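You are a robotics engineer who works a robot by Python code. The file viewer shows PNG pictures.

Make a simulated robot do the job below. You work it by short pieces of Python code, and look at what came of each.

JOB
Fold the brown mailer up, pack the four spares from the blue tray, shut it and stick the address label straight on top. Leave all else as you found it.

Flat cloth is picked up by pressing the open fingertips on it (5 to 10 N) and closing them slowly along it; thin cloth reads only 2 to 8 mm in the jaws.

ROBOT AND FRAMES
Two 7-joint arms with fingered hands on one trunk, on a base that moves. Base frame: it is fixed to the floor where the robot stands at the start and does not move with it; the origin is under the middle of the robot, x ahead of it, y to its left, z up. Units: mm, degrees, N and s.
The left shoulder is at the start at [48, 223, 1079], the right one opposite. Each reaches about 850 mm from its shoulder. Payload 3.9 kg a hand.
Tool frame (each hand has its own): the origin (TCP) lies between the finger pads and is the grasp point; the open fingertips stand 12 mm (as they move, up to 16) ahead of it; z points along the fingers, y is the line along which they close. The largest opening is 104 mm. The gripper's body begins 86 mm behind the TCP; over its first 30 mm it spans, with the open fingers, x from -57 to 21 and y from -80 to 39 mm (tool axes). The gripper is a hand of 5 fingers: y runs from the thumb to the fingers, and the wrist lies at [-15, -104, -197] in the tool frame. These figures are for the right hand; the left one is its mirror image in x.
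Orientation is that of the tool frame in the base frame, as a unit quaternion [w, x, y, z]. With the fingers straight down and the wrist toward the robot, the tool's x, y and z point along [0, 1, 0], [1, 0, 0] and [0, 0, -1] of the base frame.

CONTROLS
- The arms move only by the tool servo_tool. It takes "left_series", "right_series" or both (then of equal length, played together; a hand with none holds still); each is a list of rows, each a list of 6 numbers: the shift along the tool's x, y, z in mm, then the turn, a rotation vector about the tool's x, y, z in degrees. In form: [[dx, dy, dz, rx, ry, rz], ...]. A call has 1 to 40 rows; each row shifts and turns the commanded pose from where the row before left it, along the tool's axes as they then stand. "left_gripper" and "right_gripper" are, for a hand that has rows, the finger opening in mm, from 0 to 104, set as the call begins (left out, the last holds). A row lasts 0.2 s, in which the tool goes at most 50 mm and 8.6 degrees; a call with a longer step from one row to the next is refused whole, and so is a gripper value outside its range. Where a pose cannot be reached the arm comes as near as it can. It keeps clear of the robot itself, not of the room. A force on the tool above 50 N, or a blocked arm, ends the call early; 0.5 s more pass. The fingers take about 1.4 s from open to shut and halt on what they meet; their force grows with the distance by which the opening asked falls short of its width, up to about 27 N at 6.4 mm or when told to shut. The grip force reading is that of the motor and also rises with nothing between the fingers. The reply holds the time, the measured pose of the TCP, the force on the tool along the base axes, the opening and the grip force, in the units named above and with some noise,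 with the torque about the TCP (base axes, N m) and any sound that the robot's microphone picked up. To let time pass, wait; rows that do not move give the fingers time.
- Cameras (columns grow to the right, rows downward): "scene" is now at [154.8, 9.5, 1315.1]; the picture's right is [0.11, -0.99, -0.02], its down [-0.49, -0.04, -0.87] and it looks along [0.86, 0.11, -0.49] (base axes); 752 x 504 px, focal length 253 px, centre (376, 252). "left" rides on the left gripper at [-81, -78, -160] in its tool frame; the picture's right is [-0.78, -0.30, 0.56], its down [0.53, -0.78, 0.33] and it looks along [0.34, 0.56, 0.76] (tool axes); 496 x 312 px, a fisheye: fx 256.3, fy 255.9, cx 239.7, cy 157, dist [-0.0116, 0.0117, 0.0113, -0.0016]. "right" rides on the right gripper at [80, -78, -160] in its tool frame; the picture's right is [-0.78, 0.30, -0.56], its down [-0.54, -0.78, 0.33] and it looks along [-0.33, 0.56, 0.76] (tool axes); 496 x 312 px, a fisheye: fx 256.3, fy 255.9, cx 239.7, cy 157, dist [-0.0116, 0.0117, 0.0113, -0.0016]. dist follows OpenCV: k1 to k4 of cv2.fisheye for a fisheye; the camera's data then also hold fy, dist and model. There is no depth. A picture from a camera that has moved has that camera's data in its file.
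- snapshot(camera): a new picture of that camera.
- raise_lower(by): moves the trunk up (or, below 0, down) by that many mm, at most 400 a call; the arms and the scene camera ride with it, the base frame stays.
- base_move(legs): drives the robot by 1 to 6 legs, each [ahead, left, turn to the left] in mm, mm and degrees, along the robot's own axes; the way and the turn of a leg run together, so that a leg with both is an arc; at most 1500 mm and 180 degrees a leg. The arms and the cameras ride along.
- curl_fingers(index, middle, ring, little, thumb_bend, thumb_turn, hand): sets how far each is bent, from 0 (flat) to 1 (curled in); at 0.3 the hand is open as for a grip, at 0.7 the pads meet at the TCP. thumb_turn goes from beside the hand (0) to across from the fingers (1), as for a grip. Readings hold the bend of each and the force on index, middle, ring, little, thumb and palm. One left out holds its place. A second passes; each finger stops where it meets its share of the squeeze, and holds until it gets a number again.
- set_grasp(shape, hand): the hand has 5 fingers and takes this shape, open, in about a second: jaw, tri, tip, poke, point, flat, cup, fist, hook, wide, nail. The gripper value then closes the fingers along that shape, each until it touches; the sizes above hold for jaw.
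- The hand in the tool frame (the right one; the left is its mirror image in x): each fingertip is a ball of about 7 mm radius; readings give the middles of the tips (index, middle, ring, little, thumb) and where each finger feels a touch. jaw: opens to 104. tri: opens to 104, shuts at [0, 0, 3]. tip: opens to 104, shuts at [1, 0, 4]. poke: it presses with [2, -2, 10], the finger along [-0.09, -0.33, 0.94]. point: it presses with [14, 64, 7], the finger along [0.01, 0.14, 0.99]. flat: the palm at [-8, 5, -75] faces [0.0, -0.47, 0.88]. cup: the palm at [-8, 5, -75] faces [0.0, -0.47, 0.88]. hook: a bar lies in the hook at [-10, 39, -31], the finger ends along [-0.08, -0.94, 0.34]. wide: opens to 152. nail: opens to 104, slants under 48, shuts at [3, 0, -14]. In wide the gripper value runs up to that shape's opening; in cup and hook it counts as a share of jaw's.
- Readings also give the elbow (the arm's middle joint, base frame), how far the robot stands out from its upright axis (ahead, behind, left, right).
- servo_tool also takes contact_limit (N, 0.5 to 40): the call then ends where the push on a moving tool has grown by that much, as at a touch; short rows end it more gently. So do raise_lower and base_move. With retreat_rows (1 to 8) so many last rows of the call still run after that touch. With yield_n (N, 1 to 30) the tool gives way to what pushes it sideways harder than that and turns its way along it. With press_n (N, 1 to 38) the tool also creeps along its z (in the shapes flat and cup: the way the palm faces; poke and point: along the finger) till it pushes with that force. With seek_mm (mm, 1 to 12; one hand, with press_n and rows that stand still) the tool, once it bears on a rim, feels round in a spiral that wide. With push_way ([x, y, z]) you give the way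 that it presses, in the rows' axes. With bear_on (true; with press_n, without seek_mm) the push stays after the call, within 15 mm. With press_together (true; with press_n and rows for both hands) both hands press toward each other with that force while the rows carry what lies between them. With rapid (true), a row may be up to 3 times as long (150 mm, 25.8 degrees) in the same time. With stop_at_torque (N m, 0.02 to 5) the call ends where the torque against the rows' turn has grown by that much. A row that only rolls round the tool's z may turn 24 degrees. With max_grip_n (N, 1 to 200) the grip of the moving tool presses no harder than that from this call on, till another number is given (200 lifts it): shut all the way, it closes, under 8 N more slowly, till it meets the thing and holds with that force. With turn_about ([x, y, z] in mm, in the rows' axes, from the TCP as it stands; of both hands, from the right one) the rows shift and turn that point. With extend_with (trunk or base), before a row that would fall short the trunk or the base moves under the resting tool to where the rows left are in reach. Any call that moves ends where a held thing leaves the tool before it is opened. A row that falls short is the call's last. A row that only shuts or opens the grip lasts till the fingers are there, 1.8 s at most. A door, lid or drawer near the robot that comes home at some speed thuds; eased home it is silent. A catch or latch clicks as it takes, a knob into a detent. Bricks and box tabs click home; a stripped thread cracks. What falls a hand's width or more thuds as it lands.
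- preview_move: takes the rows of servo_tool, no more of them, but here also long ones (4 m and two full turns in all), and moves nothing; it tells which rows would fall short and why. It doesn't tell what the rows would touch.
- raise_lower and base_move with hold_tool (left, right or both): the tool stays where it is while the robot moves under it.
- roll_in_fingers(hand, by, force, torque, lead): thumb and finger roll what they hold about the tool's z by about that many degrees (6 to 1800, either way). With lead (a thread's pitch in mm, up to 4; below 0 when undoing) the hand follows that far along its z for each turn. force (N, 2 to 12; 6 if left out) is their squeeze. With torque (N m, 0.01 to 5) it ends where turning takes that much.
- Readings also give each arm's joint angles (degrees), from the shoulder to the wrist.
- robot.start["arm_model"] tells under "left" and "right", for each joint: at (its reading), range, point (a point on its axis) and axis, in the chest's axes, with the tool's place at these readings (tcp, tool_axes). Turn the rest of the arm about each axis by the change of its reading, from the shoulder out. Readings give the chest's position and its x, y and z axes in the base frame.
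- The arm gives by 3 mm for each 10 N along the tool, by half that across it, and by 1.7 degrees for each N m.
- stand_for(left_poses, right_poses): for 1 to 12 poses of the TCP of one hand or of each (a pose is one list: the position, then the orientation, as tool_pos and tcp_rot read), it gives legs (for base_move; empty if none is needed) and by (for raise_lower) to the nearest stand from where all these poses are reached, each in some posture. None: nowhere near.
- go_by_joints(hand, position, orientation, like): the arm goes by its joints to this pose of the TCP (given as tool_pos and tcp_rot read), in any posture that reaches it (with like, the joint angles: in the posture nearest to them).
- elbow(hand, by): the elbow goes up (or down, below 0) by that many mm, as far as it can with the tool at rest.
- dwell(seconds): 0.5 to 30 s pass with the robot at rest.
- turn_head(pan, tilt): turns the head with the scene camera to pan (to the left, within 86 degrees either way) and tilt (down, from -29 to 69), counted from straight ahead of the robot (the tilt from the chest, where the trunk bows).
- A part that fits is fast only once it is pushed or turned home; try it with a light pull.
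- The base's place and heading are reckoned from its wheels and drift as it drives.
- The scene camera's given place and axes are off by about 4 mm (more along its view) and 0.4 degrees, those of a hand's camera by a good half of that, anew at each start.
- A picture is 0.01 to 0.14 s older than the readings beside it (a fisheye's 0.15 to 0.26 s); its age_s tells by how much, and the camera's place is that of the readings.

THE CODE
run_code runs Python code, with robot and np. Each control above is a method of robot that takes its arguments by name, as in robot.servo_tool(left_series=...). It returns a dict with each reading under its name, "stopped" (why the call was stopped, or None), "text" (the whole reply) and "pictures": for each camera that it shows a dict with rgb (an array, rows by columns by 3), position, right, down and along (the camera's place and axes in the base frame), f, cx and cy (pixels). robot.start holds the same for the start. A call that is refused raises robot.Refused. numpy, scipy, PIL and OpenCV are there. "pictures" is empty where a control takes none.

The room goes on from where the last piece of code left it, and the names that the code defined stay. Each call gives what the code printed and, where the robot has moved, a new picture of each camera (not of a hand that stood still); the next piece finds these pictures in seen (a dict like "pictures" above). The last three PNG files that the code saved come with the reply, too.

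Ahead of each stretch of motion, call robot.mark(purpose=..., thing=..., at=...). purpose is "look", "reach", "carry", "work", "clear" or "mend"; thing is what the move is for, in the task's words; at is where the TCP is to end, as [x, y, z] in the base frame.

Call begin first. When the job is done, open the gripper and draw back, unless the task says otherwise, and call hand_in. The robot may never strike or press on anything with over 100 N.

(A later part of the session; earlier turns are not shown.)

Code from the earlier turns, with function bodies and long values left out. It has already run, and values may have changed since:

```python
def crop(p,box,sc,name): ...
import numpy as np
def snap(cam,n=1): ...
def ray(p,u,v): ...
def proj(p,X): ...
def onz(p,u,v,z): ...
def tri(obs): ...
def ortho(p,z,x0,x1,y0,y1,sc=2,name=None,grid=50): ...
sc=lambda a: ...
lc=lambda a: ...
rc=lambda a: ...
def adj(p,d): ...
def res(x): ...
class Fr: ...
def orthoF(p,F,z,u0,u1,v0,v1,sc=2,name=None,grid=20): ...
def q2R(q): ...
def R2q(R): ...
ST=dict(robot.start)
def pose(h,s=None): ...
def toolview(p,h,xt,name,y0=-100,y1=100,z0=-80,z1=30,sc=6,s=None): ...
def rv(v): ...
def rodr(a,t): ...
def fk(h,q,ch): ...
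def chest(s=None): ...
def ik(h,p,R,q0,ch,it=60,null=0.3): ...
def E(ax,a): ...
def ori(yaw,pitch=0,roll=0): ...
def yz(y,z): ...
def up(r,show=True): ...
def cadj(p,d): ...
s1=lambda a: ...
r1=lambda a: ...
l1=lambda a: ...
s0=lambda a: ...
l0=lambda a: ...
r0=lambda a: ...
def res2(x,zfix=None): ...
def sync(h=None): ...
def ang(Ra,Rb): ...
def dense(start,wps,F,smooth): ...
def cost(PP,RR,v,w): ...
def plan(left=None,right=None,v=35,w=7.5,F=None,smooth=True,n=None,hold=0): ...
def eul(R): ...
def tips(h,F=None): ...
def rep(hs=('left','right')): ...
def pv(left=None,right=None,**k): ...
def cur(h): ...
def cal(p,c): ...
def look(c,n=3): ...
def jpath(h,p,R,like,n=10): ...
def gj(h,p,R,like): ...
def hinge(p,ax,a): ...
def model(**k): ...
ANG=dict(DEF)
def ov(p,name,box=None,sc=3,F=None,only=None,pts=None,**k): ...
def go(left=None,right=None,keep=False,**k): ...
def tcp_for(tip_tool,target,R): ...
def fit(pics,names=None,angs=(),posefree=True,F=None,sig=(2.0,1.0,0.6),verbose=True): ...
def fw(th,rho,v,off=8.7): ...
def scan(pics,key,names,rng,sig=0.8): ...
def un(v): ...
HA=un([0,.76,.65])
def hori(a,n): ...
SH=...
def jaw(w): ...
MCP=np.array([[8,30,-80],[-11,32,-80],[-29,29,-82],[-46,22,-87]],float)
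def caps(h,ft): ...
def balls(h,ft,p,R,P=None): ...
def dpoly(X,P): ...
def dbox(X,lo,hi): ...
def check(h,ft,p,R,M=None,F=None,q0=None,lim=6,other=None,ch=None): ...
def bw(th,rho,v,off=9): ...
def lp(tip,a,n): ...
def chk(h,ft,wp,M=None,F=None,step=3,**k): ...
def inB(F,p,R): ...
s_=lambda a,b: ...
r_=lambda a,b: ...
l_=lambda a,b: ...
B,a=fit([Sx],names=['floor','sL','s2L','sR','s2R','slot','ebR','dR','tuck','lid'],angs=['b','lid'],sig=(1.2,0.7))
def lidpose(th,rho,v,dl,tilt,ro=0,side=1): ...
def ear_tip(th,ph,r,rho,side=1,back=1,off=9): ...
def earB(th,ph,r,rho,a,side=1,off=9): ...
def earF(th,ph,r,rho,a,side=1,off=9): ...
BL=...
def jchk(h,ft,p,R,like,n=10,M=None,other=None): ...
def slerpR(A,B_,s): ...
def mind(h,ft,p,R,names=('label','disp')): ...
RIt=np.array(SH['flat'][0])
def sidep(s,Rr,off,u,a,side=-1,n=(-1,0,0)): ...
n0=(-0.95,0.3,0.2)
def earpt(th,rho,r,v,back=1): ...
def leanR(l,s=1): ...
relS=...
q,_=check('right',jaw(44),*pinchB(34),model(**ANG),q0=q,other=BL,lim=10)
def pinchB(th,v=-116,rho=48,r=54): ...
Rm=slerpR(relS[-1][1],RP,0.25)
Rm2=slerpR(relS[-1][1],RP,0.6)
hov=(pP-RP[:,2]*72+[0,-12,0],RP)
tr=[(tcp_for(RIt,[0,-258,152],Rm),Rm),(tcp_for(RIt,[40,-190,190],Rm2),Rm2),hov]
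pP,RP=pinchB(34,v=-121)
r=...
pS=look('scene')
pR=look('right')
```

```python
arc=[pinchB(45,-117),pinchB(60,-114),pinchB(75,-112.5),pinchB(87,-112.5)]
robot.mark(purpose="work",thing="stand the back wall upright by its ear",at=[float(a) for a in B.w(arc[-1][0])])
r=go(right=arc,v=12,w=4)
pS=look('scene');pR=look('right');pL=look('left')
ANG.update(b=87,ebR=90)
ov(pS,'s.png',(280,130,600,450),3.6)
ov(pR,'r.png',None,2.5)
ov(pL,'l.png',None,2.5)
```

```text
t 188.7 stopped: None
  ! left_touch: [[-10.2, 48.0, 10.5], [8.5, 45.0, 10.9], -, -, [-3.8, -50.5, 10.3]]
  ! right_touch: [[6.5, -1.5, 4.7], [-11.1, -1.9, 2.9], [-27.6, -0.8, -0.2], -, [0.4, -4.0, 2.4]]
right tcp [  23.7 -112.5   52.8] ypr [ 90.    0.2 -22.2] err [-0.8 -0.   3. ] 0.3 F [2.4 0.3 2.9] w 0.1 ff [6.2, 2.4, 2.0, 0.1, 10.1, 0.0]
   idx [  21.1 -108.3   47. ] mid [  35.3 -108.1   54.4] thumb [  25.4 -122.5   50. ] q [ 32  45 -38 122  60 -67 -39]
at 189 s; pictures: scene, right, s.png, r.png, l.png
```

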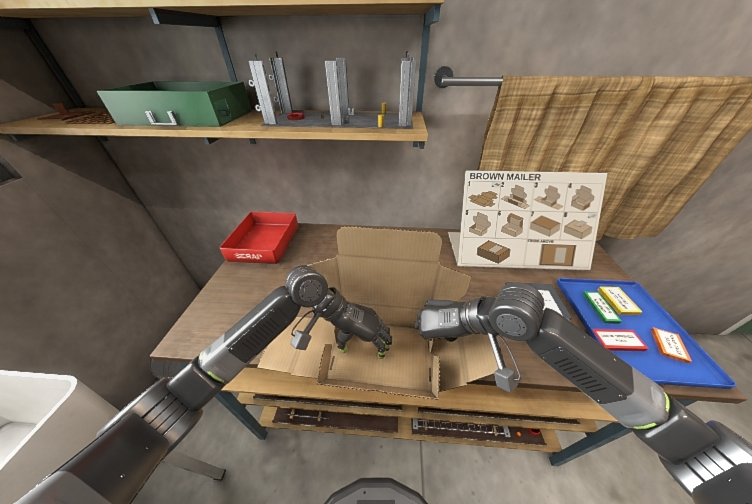

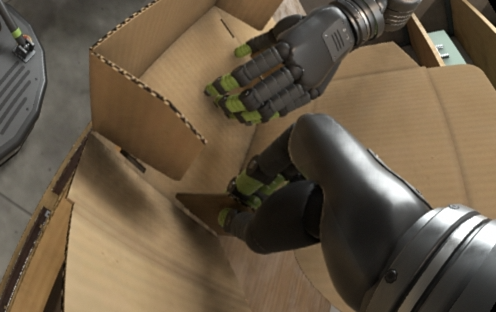

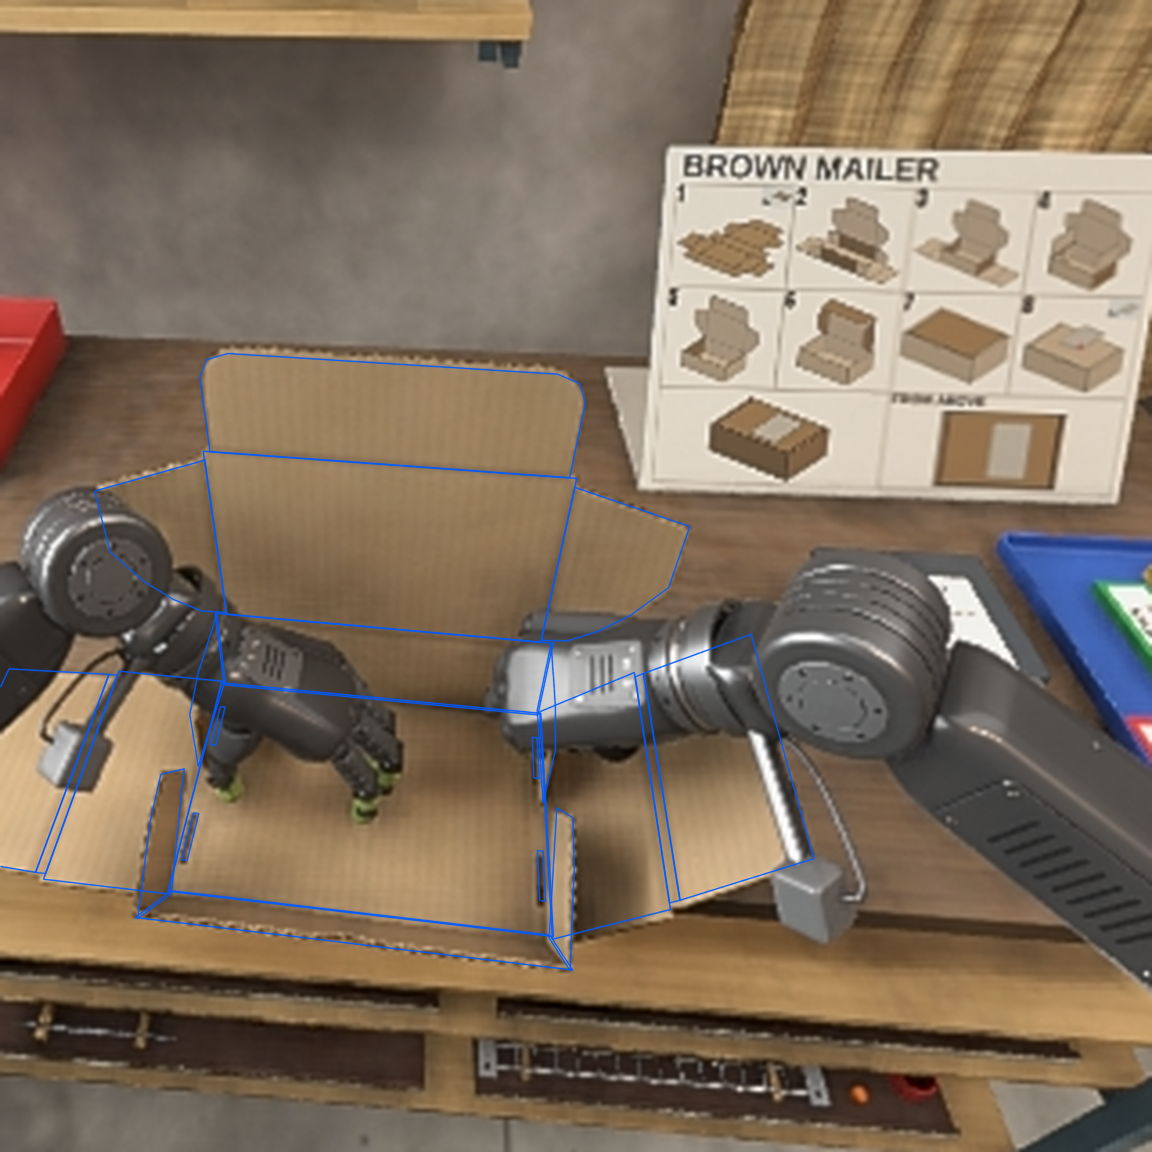

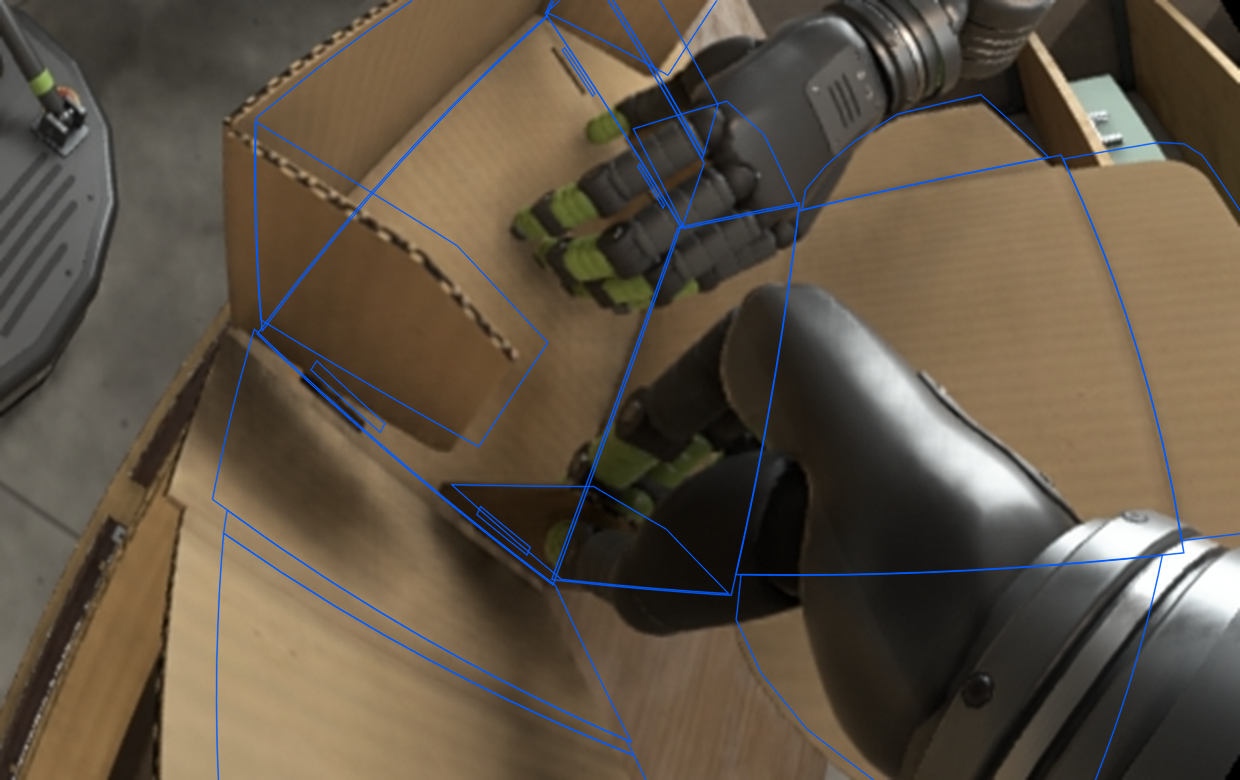

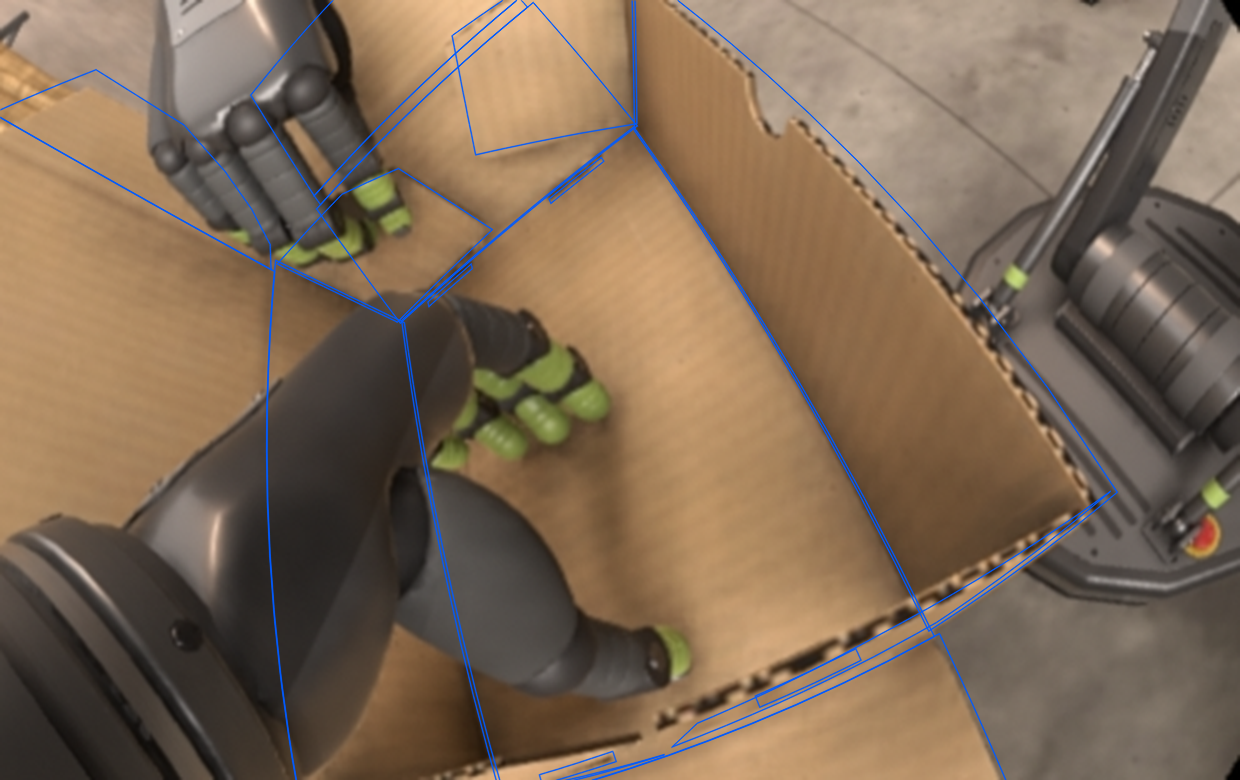

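```python
sync('left');p0,R0=cur('left')
wp=[(p0+[0,0,45],R0),(p0+[-2,6,98],ori(-90,4,0)),(np.array([-18,100,138.]),ori(-90,16,0))]
oR=pose('right');_,BR=check('right',jaw(3),B.l(oR[0]),B.R.T@oR[1])
chk('left',jaw(76),wp,step=1,other=BR)
robot.mark(purpose="reach",thing="left ears, to hold both walls upright",at=[float(a) for a in B.w(wp[-1][0])])
r=go(left=wp,v=30,w=6)
if r['stopped']: print('STOP',r['stopped'])
else:
    r=up(robot.curl_fingers(hand='left',index=0,middle=0,ring=0,little=0,thumb_bend=0.76,thumb_turn=1),False);rep()
    print(ST['left_fingertips'])
pS=look('scene');pR=look('right');pL=look('left')
ov(pS,'s.png',(240,150,600,450),3.4)
ov(pL,'l.png',None,2.5)
```

```text
[  24 -113   53] q [ 33  47 -41 122  61 -65 -38]  []
   [-10  45  43] q [ 48  27 -51 101  77 -81 -40]  []
   [-10  46  76] q [ 54  30 -55 103  83 -78 -37]  []
   [-12  50 107] q [ 58  33 -56 105  90 -76 -36]  []
   [-15  70 128] q [ 57  38 -53 106  98 -73 -42]  []
   [-18 100 138] q [ 53  44 -48 106 106 -72 -49]  []
t 191.1 stopped: None
  ! right_touch: [[6.3, -0.7, 4.2], [-10.6, -1.6, 4.0], [-27.0, -1.6, -0.3], -, [0.6, -4.0, 2.3]]
left tcp [-16.9 103.7 132.1] ypr [-90.   16.    0.1] err [ 1.1  3.7 -5.9] 0.1 F [ 0.2 -0.6 -0.2] w 77.0 ff [0.0, 0.0, 0.0, 0.0, 0.1, 0.0]
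   idx [-23.3  59.1 140.8] mid [ -6.4  59.6 141.4] thumb [-17.2 146.8 117.1] q [ 41  32 -27 106  94 -88 -47]
t 192.3 stopped: None
  ! left_mean force: [0.23, 0.18, 0.14]
  ! right_mean force: [-0.04, 0.3, 3.69]
  ! right_touch: [[5.9, -0.7, 4.0], [-9.5, -2.2, 3.2], [-27.0, -1.7, -0.3], -, [0.0, -4.0, 3.2]]
left tcp [-16.8 103.7 132. ] ypr [-90.   16.    0.1] err [ 1.2  3.7 -6. ] 0.1 F [-0.1  0.1  0.4] w 63.5 ff [0.0, 0.0, 0.1, 0.1, 0.0, 0.0]
   idx [-26.3  27.5 162.9] mid [ -6.9  16.5 167.8] thumb [-19.2  99.5 134.4] q [ 41  32 -27 106  94 -88 -47]
right tcp [  24.  -111.6   52. ] ypr [ 90.    0.2 -21.9] err [-0.6  0.9  2.2] 0.2 F [-0.1  0.1  3.8] w 0.1 ff [6.7, 2.1, 1.8, 0.0, 10.3, 0.0]
   idx [  21.4 -107.3   46.2] mid [  35.7 -108.    51.7] thumb [  25.  -120.2   48.9] q [ 32  45 -38 122  60 -67 -39]
[[-9.4, 81.7, -8.7], [10.0, 93.7, -10.4], [32.1, 91.3, -17.5], [51.3, 70.8, -29.5], [-2.4, 4.7, -1.2]]
at 192 s; pictures: scene, left, s.png, l.png
```

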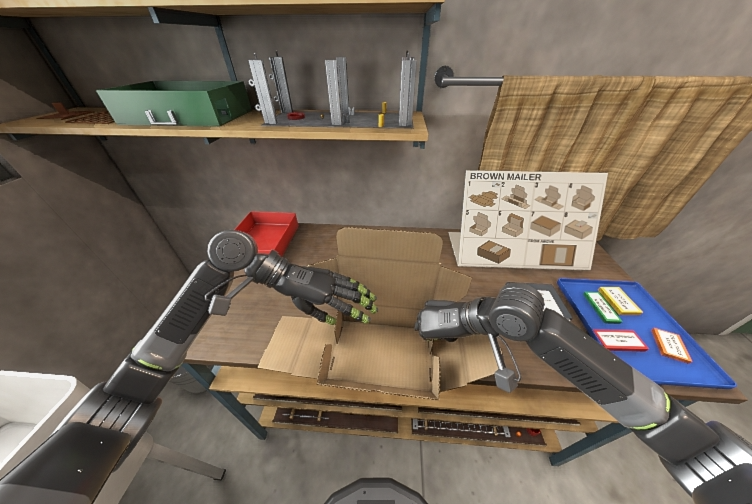

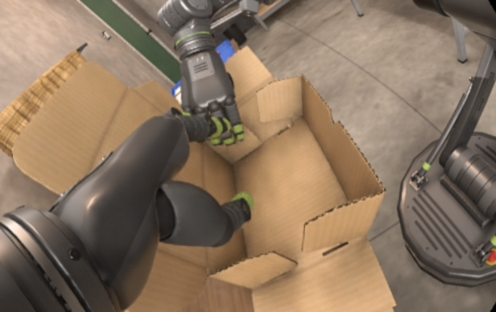

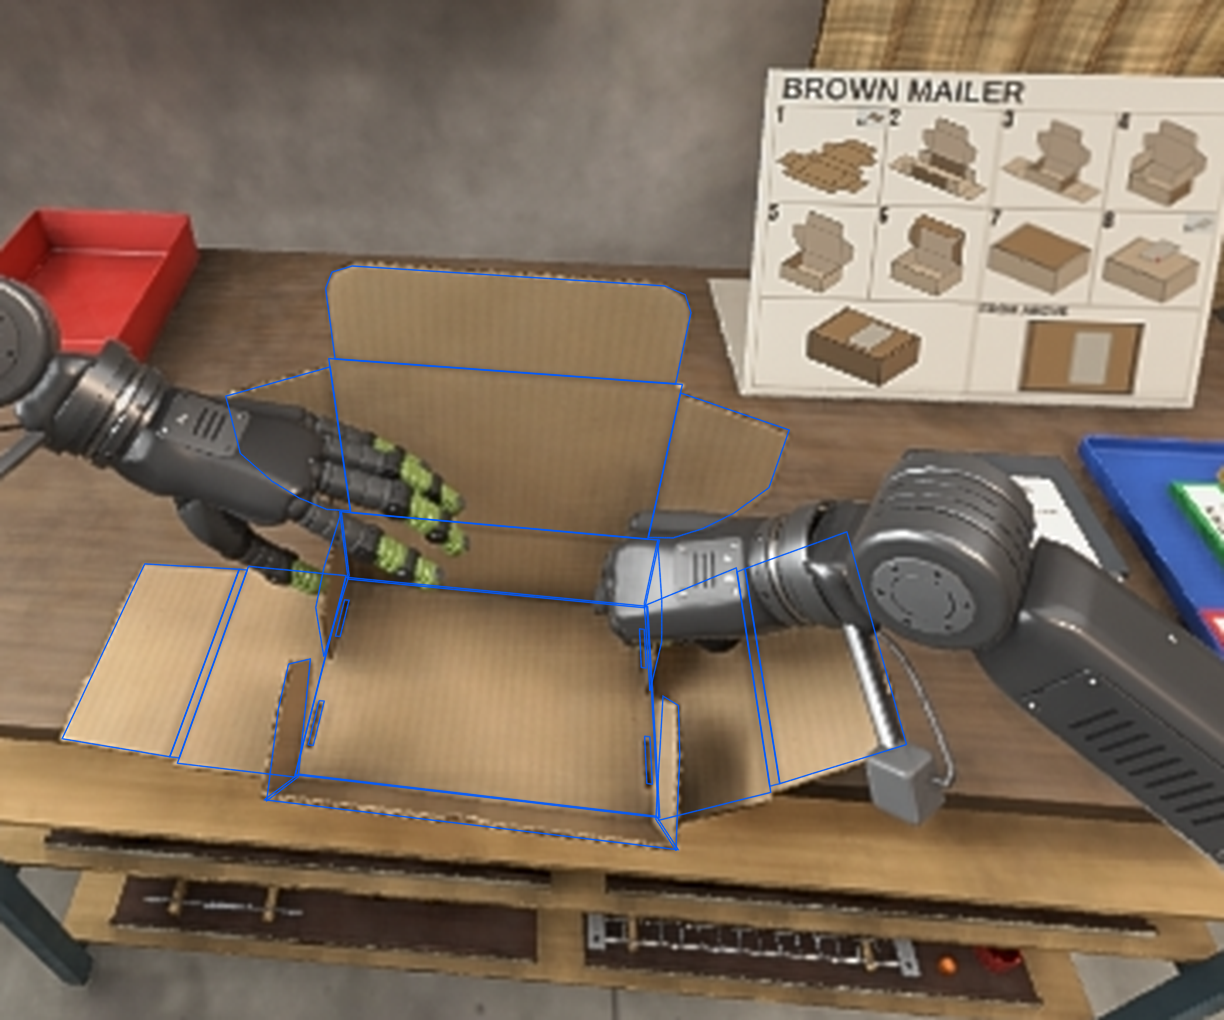

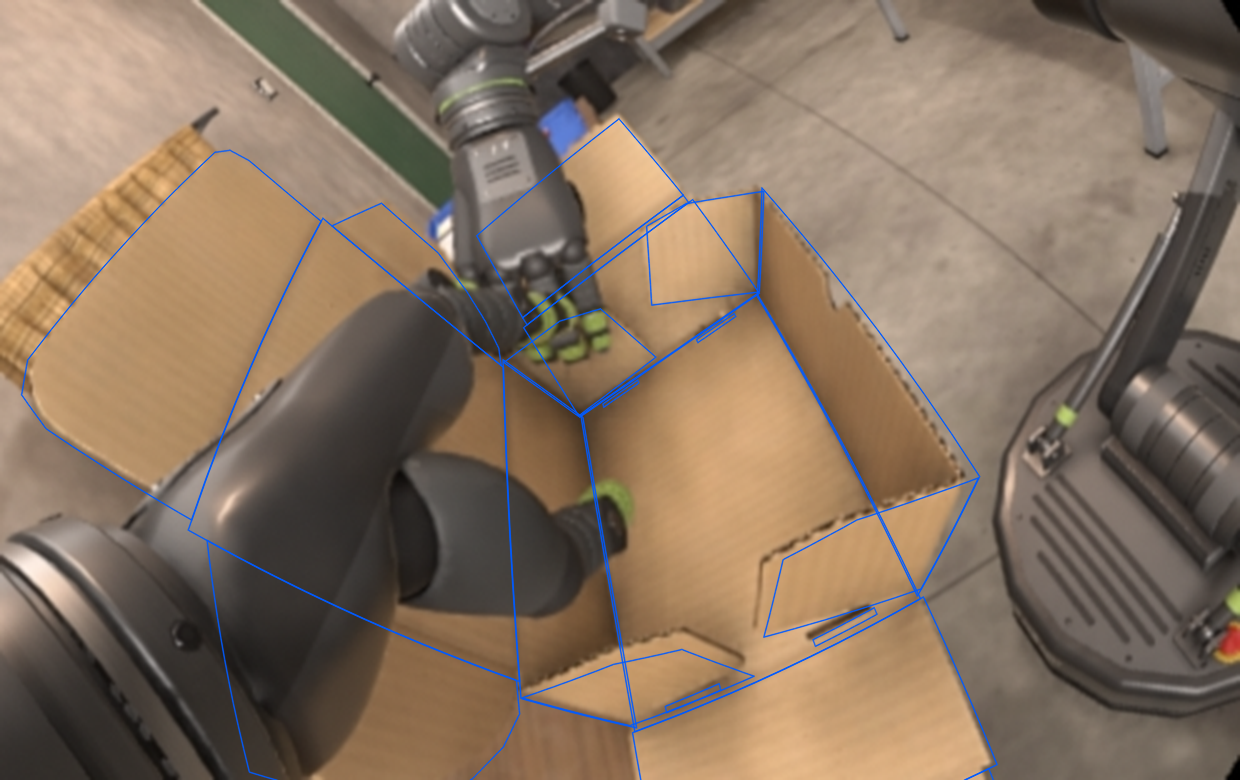

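```python
r=robot.snapshot(camera='left');print([k for k in r.keys()][:60])
if 'left_fingertips' in r: print(r['left_fingertips'], r.get('left_finger bends'))
print([k for k in ST if 'bend' in k or 'finger' in k]); print(MCP)
for l in ST['text'].split('\n'):
    if 'bend' in l or 'curl' in l: print(l)
Fx,a=fit([pS,pL],names=['floor','f','b','efL','ebL','efR','sL','s2L','slot'],angs=('f','b','efL','ebL'))
print(B.l(Fx.o),Fx.a-B.a)
ov(pL,'l.png',(150,60,420,312),4,F=Fx,**a)
ov(pS,'s.png',(280,280,470,420),6,F=Fx,**a)
```

```text
['stopped', 'text', 'taken', 'pictures']
['left_finger_force', 'left_bend', 'left_finger forces', 'left_fingertips', 'right_finger_force', 'right_bend', 'right_finger forces', 'right_fingertips']
[[  8.  30. -80.]
 [-11.  32. -80.]
 [-29.  29. -82.]
 [-46.  22. -87.]]
left_bend: [0.13, 0.1, 0.07, 0.09, 0.79, 0.98]
right_bend: [0.69, 0.71, 0.71, 0.72, 0.69, 1.0]
fit: T [ 48.1 -14.5   0. ] angle -3.02 {'f': np.float64(61.5), 'b': np.float64(90.0), 'efL': np.float64(88.6), 'ebL': np.float64(97.1)}
[-2.8  0.3  0. ] -0.6851351430024937
at 192 s; pictures: l.png, s.png
```

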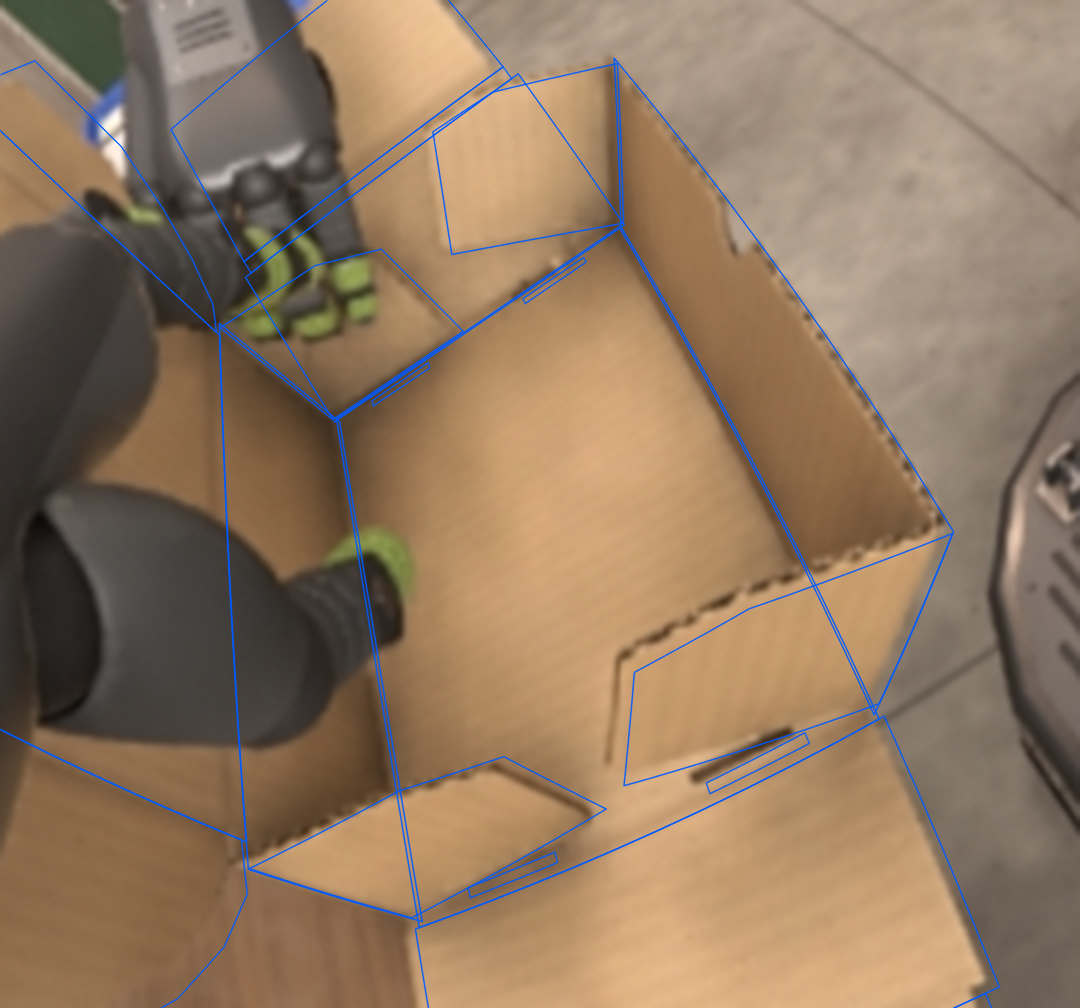

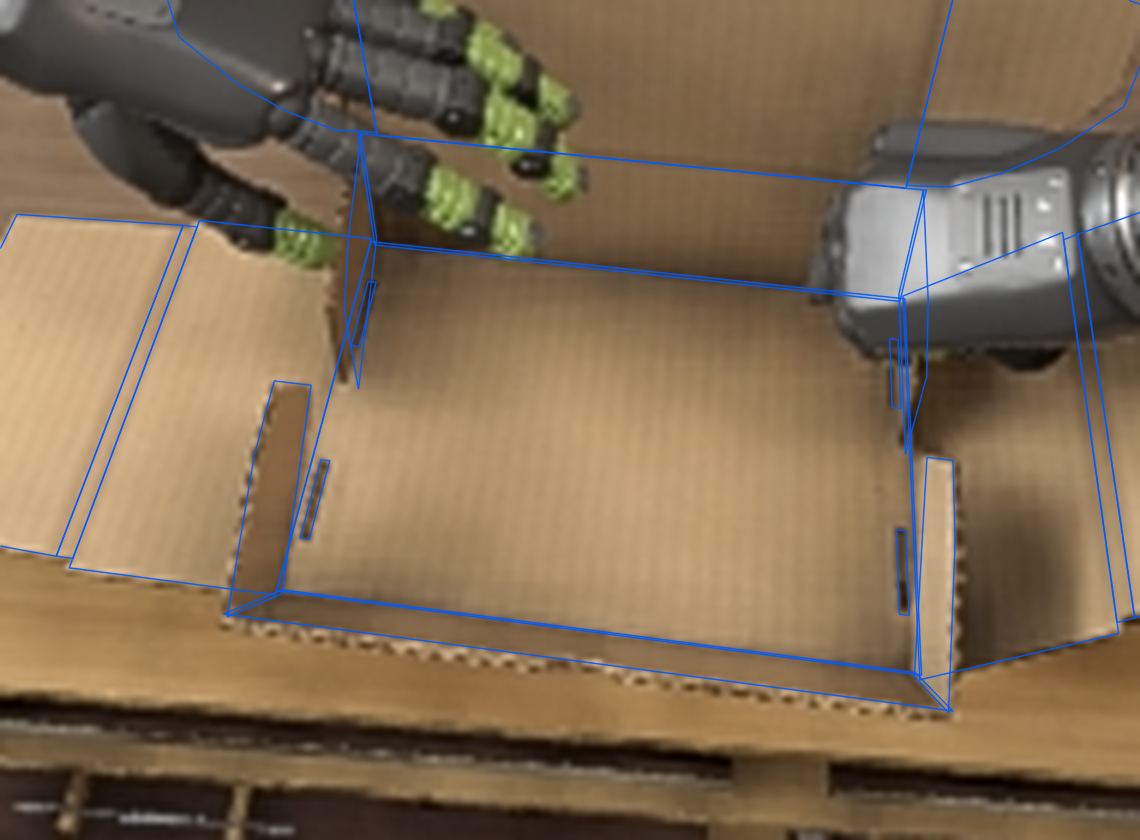

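```python
def tipsnow(h):
    r=robot.preview_move(**{h+'_series':[[0]*6]});k=[k for k in r if 'fingertips' in k][0];o,R=pose(h);X=np.array(r[k],float);return (X-o)@R,B.l(X)
print(tipsnow('left'))
pS=look('scene',6)
Fx,a=fit([pS],names=['floor','f','efL','efR','sL','s2L','slot','sR','s2R'],angs=('f','efL','efR','sR'))
print(B.l(Fx.o),Fx.a-B.a)
ov(pS,'s.png',(240,200,520,420),4.5,F=Fx,**dict(a,b=87))
```

```text
(array([[-11.4,  83.6,  -8.1],
       [  8.8,  94.9,  -9. ],
       [ 31.2,  93.8, -17.6],
       [ 50. ,  72.7, -29.8],
       [ -3. ,   5.9,  -0.2]]), array([[-28.3,  25.5, 162.8],
       [ -8. ,  15. , 166.8],
       [ 14.3,  18.3, 174.8],
       [ 33.1,  42. , 180.8],
       [-19.9,  98.1, 133.8]]))
fit: T [ 48.3 -14.4   0. ] angle -2.96 {'f': np.float64(61.4), 'efL': np.float64(89.1), 'efR': np.float64(88.7), 'sR': np.float64(46.3)}
[-2.6  0.5  0. ] -0.6199187957298404
at 192 s; pictures: scene, s.png
```

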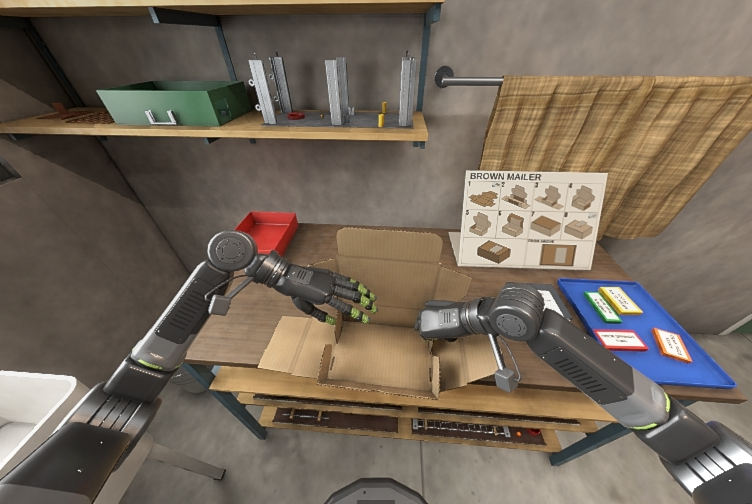

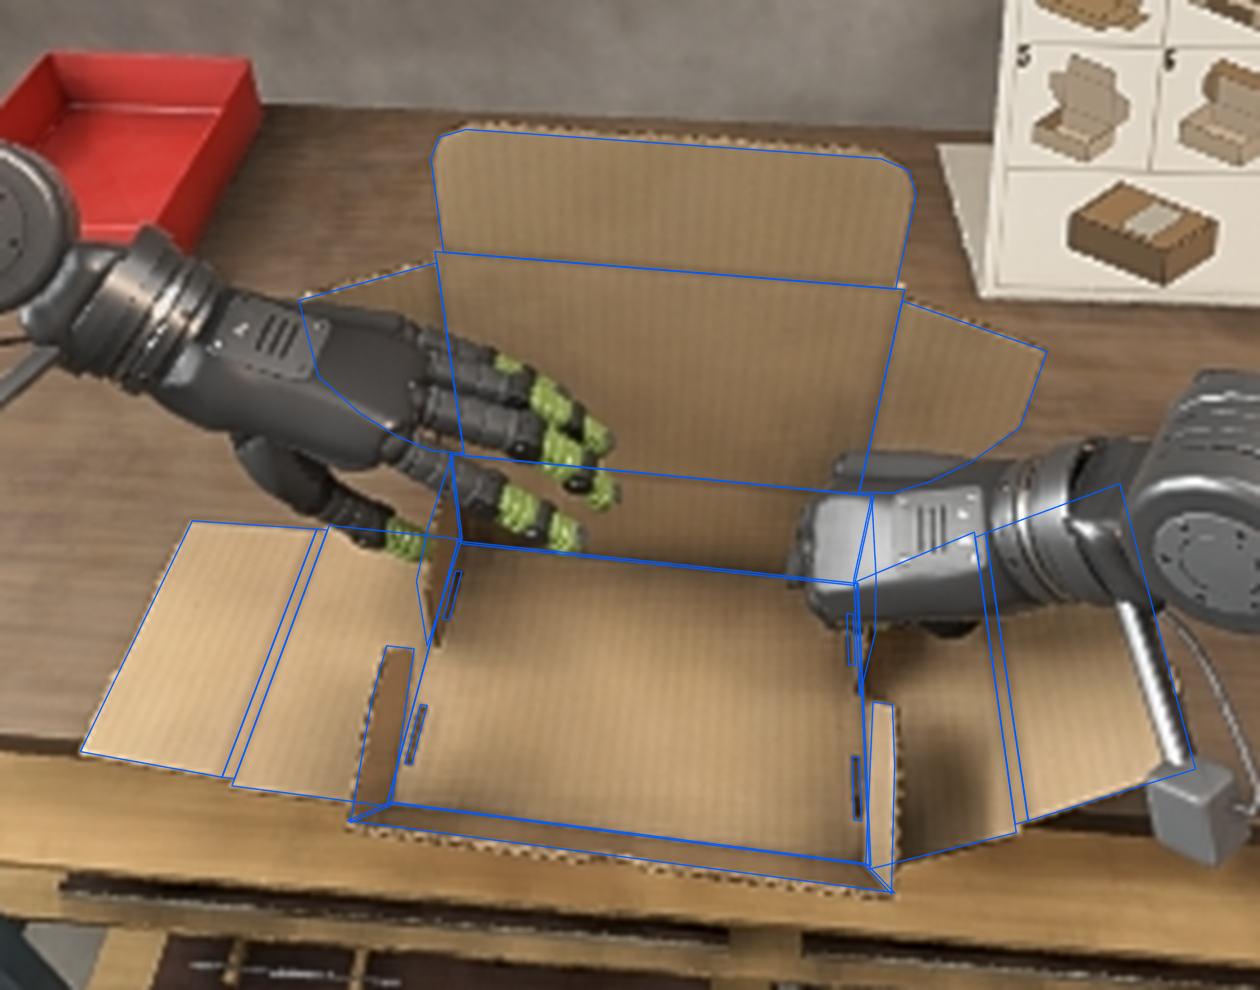

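```python
B=Fx;ANG.update(f=61,efL=89,efR=88,sR=46,ebL=93,b=87.5)
r=up(robot.curl_fingers(hand='left',index=0,middle=0,ring=0,little=0,thumb_bend=0.62),False);sync();rep()
print(ST['left_fingertips'],ST['left_bend'])
print(tipsnow('left')[0])
```

```text
t 193.7 stopped: None
  ! left_mean force: [0.02, 0.15, -0.12]
  ! right_mean force: [-0.19, 0.24, 3.97]
  ! right_touch: [[5.8, -1.0, 4.2], [-9.4, -2.0, 3.9], [-27.2, -2.0, -0.6], -, [-0.3, -3.2, 2.3]]
left tcp [-15.3 103.1 132. ] ypr [-89.4  16.    0.1] err [0. 0. 0.] 0.0 F [0.2 0.1 0.5] w 105.1 ff [0.1, 0.0, 0.1, 0.0, 0.0, 0.0]
   idx [-26.1  16.  183. ] mid [ -3.7   7.  180.5] thumb [-16.5 120.  123.7] q [ 41  32 -27 106  94 -88 -47]
right tcp [  27.9 -111.8   52. ] ypr [ 90.6   0.2 -21.9] err [0. 0. 0.] 0.0 F [-0.6  0.3  4.6] w 0.1 ff [6.7, 2.1, 1.8, 0.1, 10.3, 0.0]
   idx [  25.2 -107.6   46.2] mid [  39.5 -108.2   51.7] thumb [  29.  -120.4   48.9] q [ 32  46 -38 122  60 -67 -39]
[[-11.7, 97.6, -25.1], [10.6, 105.8, -20.1], [32.0, 97.0, -24.2], [53.8, 77.8, -38.8], [-1.0, -18.6, 3.3]] [0.0, 0.0, 0.0, 0.0, 0.69, 1.0]
[[-13.2  99.6 -24.3]
 [  9.1 108.1 -18.7]
 [ 30.9  99.6 -23.2]
 [ 52.6  80.5 -38. ]
 [ -2.5 -17.1   3.6]]
at 194 s; pictures: scene, left
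```

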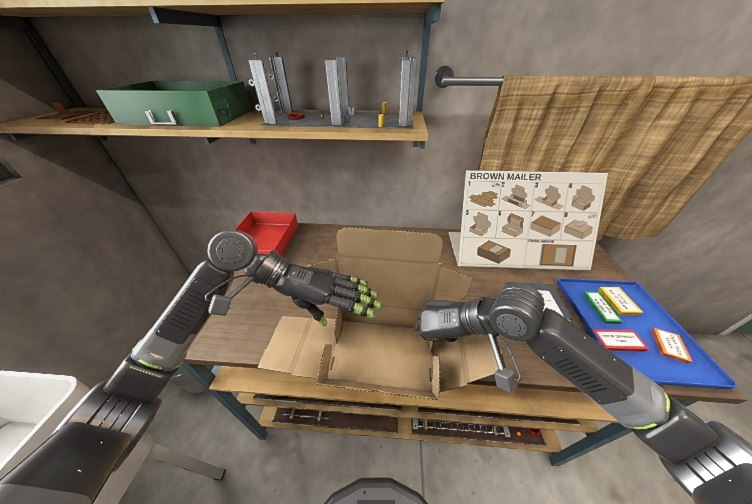

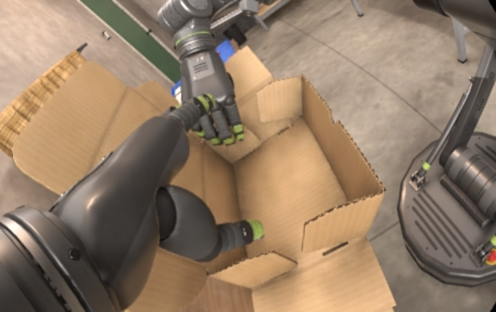

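```python
FT_L=(np.array(ST['left_fingertips'])*[-1,1,1]).tolist()
Ct=np.array([21.1,69.6,-46.2])
def trap(beta,z,D=0,cl=0,u=0,v=115):
    b=np.radians(beta);R=hori([0,-np.cos(b),-np.sin(b)],[0,np.sin(b),-np.cos(b)]);p=np.array([u,v,z+cl])-R@Ct
    Q=rodr(np.array([0,-1.,0]),np.radians(D));h=np.array([-76,0,-1.]);return h+Q@(p-h),Q@R
wt=[trap(14,83.5,27,30),trap(14,83.5,26,8),trap(14,83.5,23,0),trap(14,83.5,15),trap(14,83.5,7),trap(14,83.5,0)]
for w_,th in zip(wt,(61,61,64,72,80,87)):
    X=np.array(ST['left_fingertips'])@w_[1].T+w_[0];print(X[0],X[3],X[4])
    a=dict(ANG);a.update(f=th);q,_=check('left',FT_L,*w_,model(**a),other=BR)
sync('left');p0,R0=cur('left')
mid=((p0+wt[0][0])/2+[0,8,22],slerpR(R0,wt[0][1],0.5))
chk('left',FT_L,[mid,wt[0]],step=1,other=BR)
r=pv(left=[mid]+wt)
```

```text
[-86.6  80.5 115. ] [-29.8 104.4 147.7] [-42.  171.8  50.9]
   [-46 157  61] q [ 11  41 -12 111 102 -72 -91]  []
[-74.9  80.5  95.4] [-17.6 104.4 127.1] [-31.4 171.8  30.5]
   [-35 157  41] q [ 13  39 -14 107 101 -72 -94]  []
[-66.8  80.5  87.8] [ -7.8 104.4 116.5] [-26.7 171.8  20.8]
   [-30 157  32] q [ 15  39 -16 104 101 -73 -92]  []
[-54.5  80.5  85.7] [  7.9 104.4 105.9] [-24.1 171.8  13.7]
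   [-26 157  25] q [ 19  38 -19  99 102 -76 -87]  ['t3/sL 5', 't3/table 8']
[-42.6  80.5  81.8] [ 22.  104.4  93.2] [-22.6 171.8   6.4]
   [-23 157  18] q [ 23  37 -23  94 103 -79 -81]  ['t3/sL -3', 't3/table 1']
[-32.8  80.5  77.1] [ 32.7 104.4  80.5] [-22.1 171.8  -0.2]
   [-21 157  11] q [ 27  36 -26  89 104 -82 -78]  ['l3/ebL 1', 't3/sL -9', 't3/table -6']
   [-24 124 127] q [ 38  40 -28 109  99 -80 -56]  []
   [-31 138 118] q [ 32  45 -26 112 102 -74 -66]  []
   [-40 151  95] q [ 22  47 -21 113 104 -69 -79]  []
   [-46 157  61] q [ 13  46 -17 111 105 -67 -92]  []
[9] every row is in reach
left fingertips at the last pose, as now bent (base frame): [[534.0, 116.0, 899.0], [556.0, 107.0, 898.0], [578.0, 118.0, 898.0], [598.0, 144.0, 903.0], [538.0, 208.0, 822.0]]
at 194 s; pictures: scene
```

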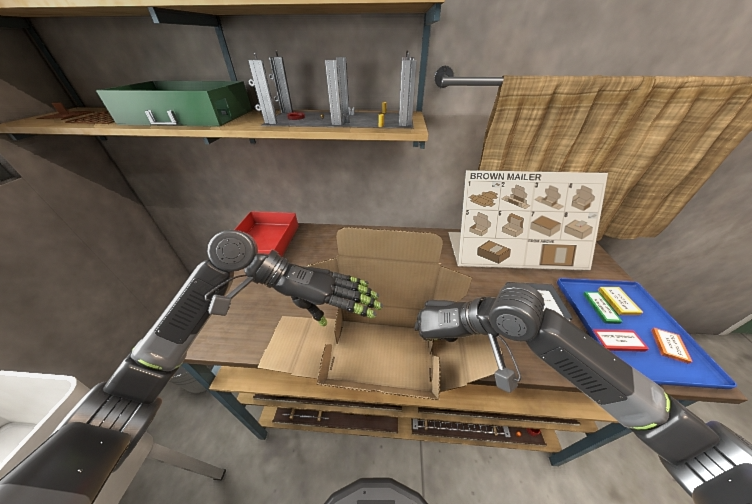

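```python
print(np.round(HA*100,1))
Ct=np.array([21.1,68.7,-45.0])
wt=[trap(16,83.5,27,26),trap(16,83.5,26,8),trap(16,83.5,23,0),trap(16,83.5,15),trap(16,83.5,7),trap(16,83.5,0)]
for w_ in wt:
    X=np.array(ST['left_fingertips'])@w_[1].T+w_[0];print(X[0],X[3],X[4])
robot.mark(purpose="work",thing="stand the front wall up and hold both left ears down",at=[float(a) for a in B.w(wt[-1][0])])
r=go(left=[mid]+wt[:2],v=25,w=6)
pS=look('scene');pL=look('left')
ov(pS,'s.png',(240,230,480,430),5)
ov(pL,'l.png',None,2.5)
```

```text
[ 0. 76. 65.]
[-84.9  80.4 111.6] [-28.5 104.1 145.1] [-41.7 174.4  50.5]
[-75.   80.4  95.6] [-18.  104.1 128.1] [-32.9 174.4  33.7]
[-66.9  80.4  88. ] [ -8.2 104.1 117.5] [-28.1 174.4  24. ]
[-54.6  80.4  85.9] [  7.6 104.1 107. ] [-25.1 174.4  17.1]
[-42.7  80.4  82.1] [ 21.8 104.1  94.3] [-23.  174.4   9.8]
[-32.8  80.4  77.4] [ 32.7 104.1  81.6] [-22.1 174.4   3.3]
t 196.2 stopped: None
  ! right_touch: [[7.2, -1.1, 3.4], [-10.1, -0.9, 4.1], [-26.3, -1.8, 0.2], -, [0.2, -3.8, 2.9]]
left tcp [-41.3 157.2  43. ] ypr [-90.1  24.4  25.7] err [-4.5 -1.6 -0.8] 0.3 F [ 0.  -1.   0.2] w 119.9 ff [0.0, 0.0, 0.0, 0.0, 0.1, 0.1]
   idx [-79.2  80.   93.9] mid [-58.7  69.2 103.5] thumb [-31.5 187.   27.3] q [ 10  38 -11 110  97 -74 -91]
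at 196 s; pictures: scene, left, s.png, l.png
```

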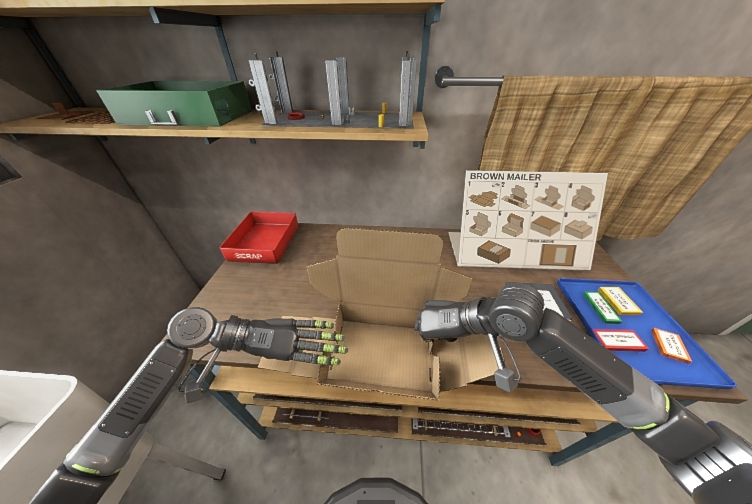

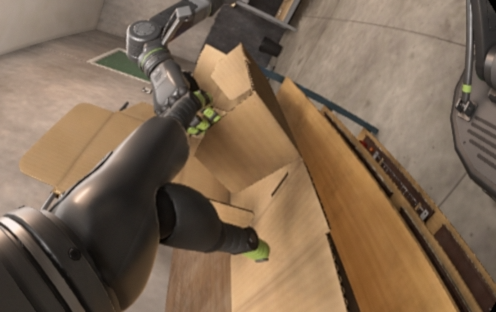

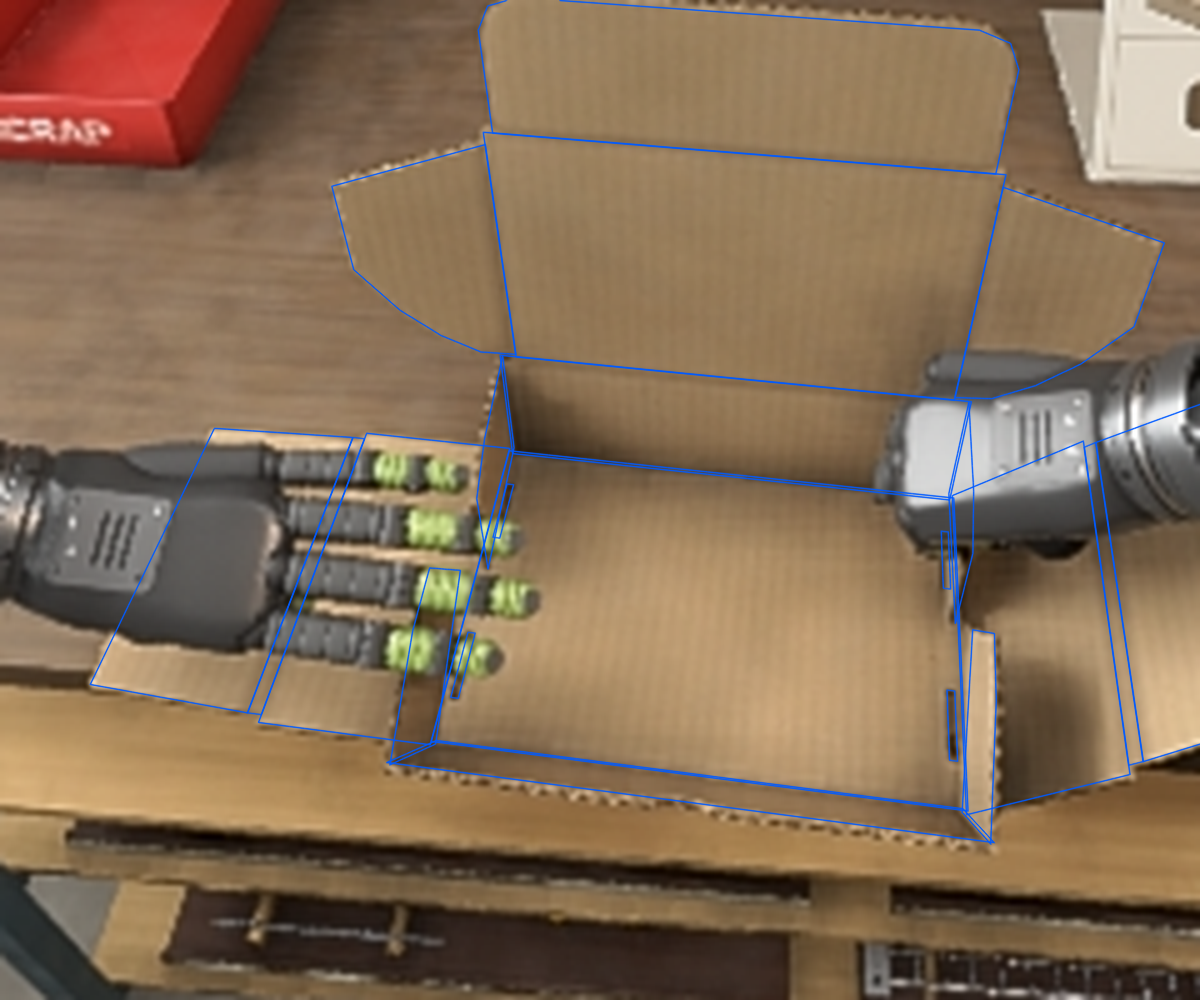

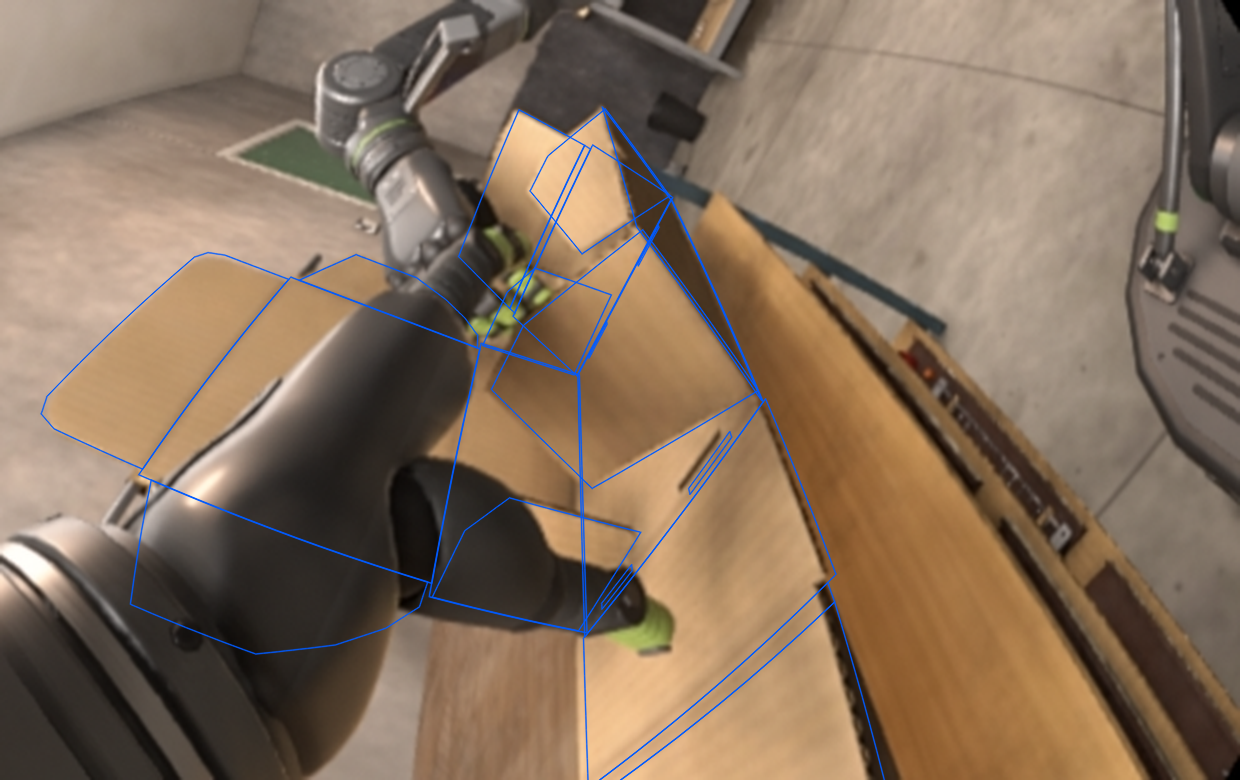

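```python
print(ST['left_fingertips'],ST['left_bend'])
print(tipsnow('left'))
for be in(16,19,22):
    w_=trap(be,83.5,0);X=np.array(ST['left_fingertips'])@w_[1].T+w_[0];print(be,X[0],X[3],X[4])
```

```text
[[-12.0, 96.1, -24.8], [10.6, 105.8, -20.1], [32.0, 97.0, -24.2], [54.5, 76.5, -36.7], [2.0, -34.7, 4.4]] [0.0, 0.0, 0.0, 0.0, 0.32, 1.0]
(array([[ -9.2,  96.7, -24.1],
       [ 13. , 106.7, -18.8],
       [ 35.1,  97.1, -23.7],
       [ 57. ,  76.5, -36.1],
       [  4.8, -34.4,   5.5]]), array([[-76.6,  79.1,  94.8],
       [-56.2,  67.8, 103.8],
       [-36.5,  78.6, 113.8],
       [-18. , 102.4, 125.8],
       [-28.6, 186.3,  27.8]]))
16 [-33.1  81.7  76.5] [ 33.4 104.5  79.2] [-19.1 188.5  -4.4]
19 [-33.1  82.1  74.8] [ 33.4 104.7  78.6] [-19.1 193.   -0.4]
22 [-33.1  82.6  73.1] [ 33.4 105.   78.1] [-19.1 197.3   3.8]
at 196 s; pictures: scene
```

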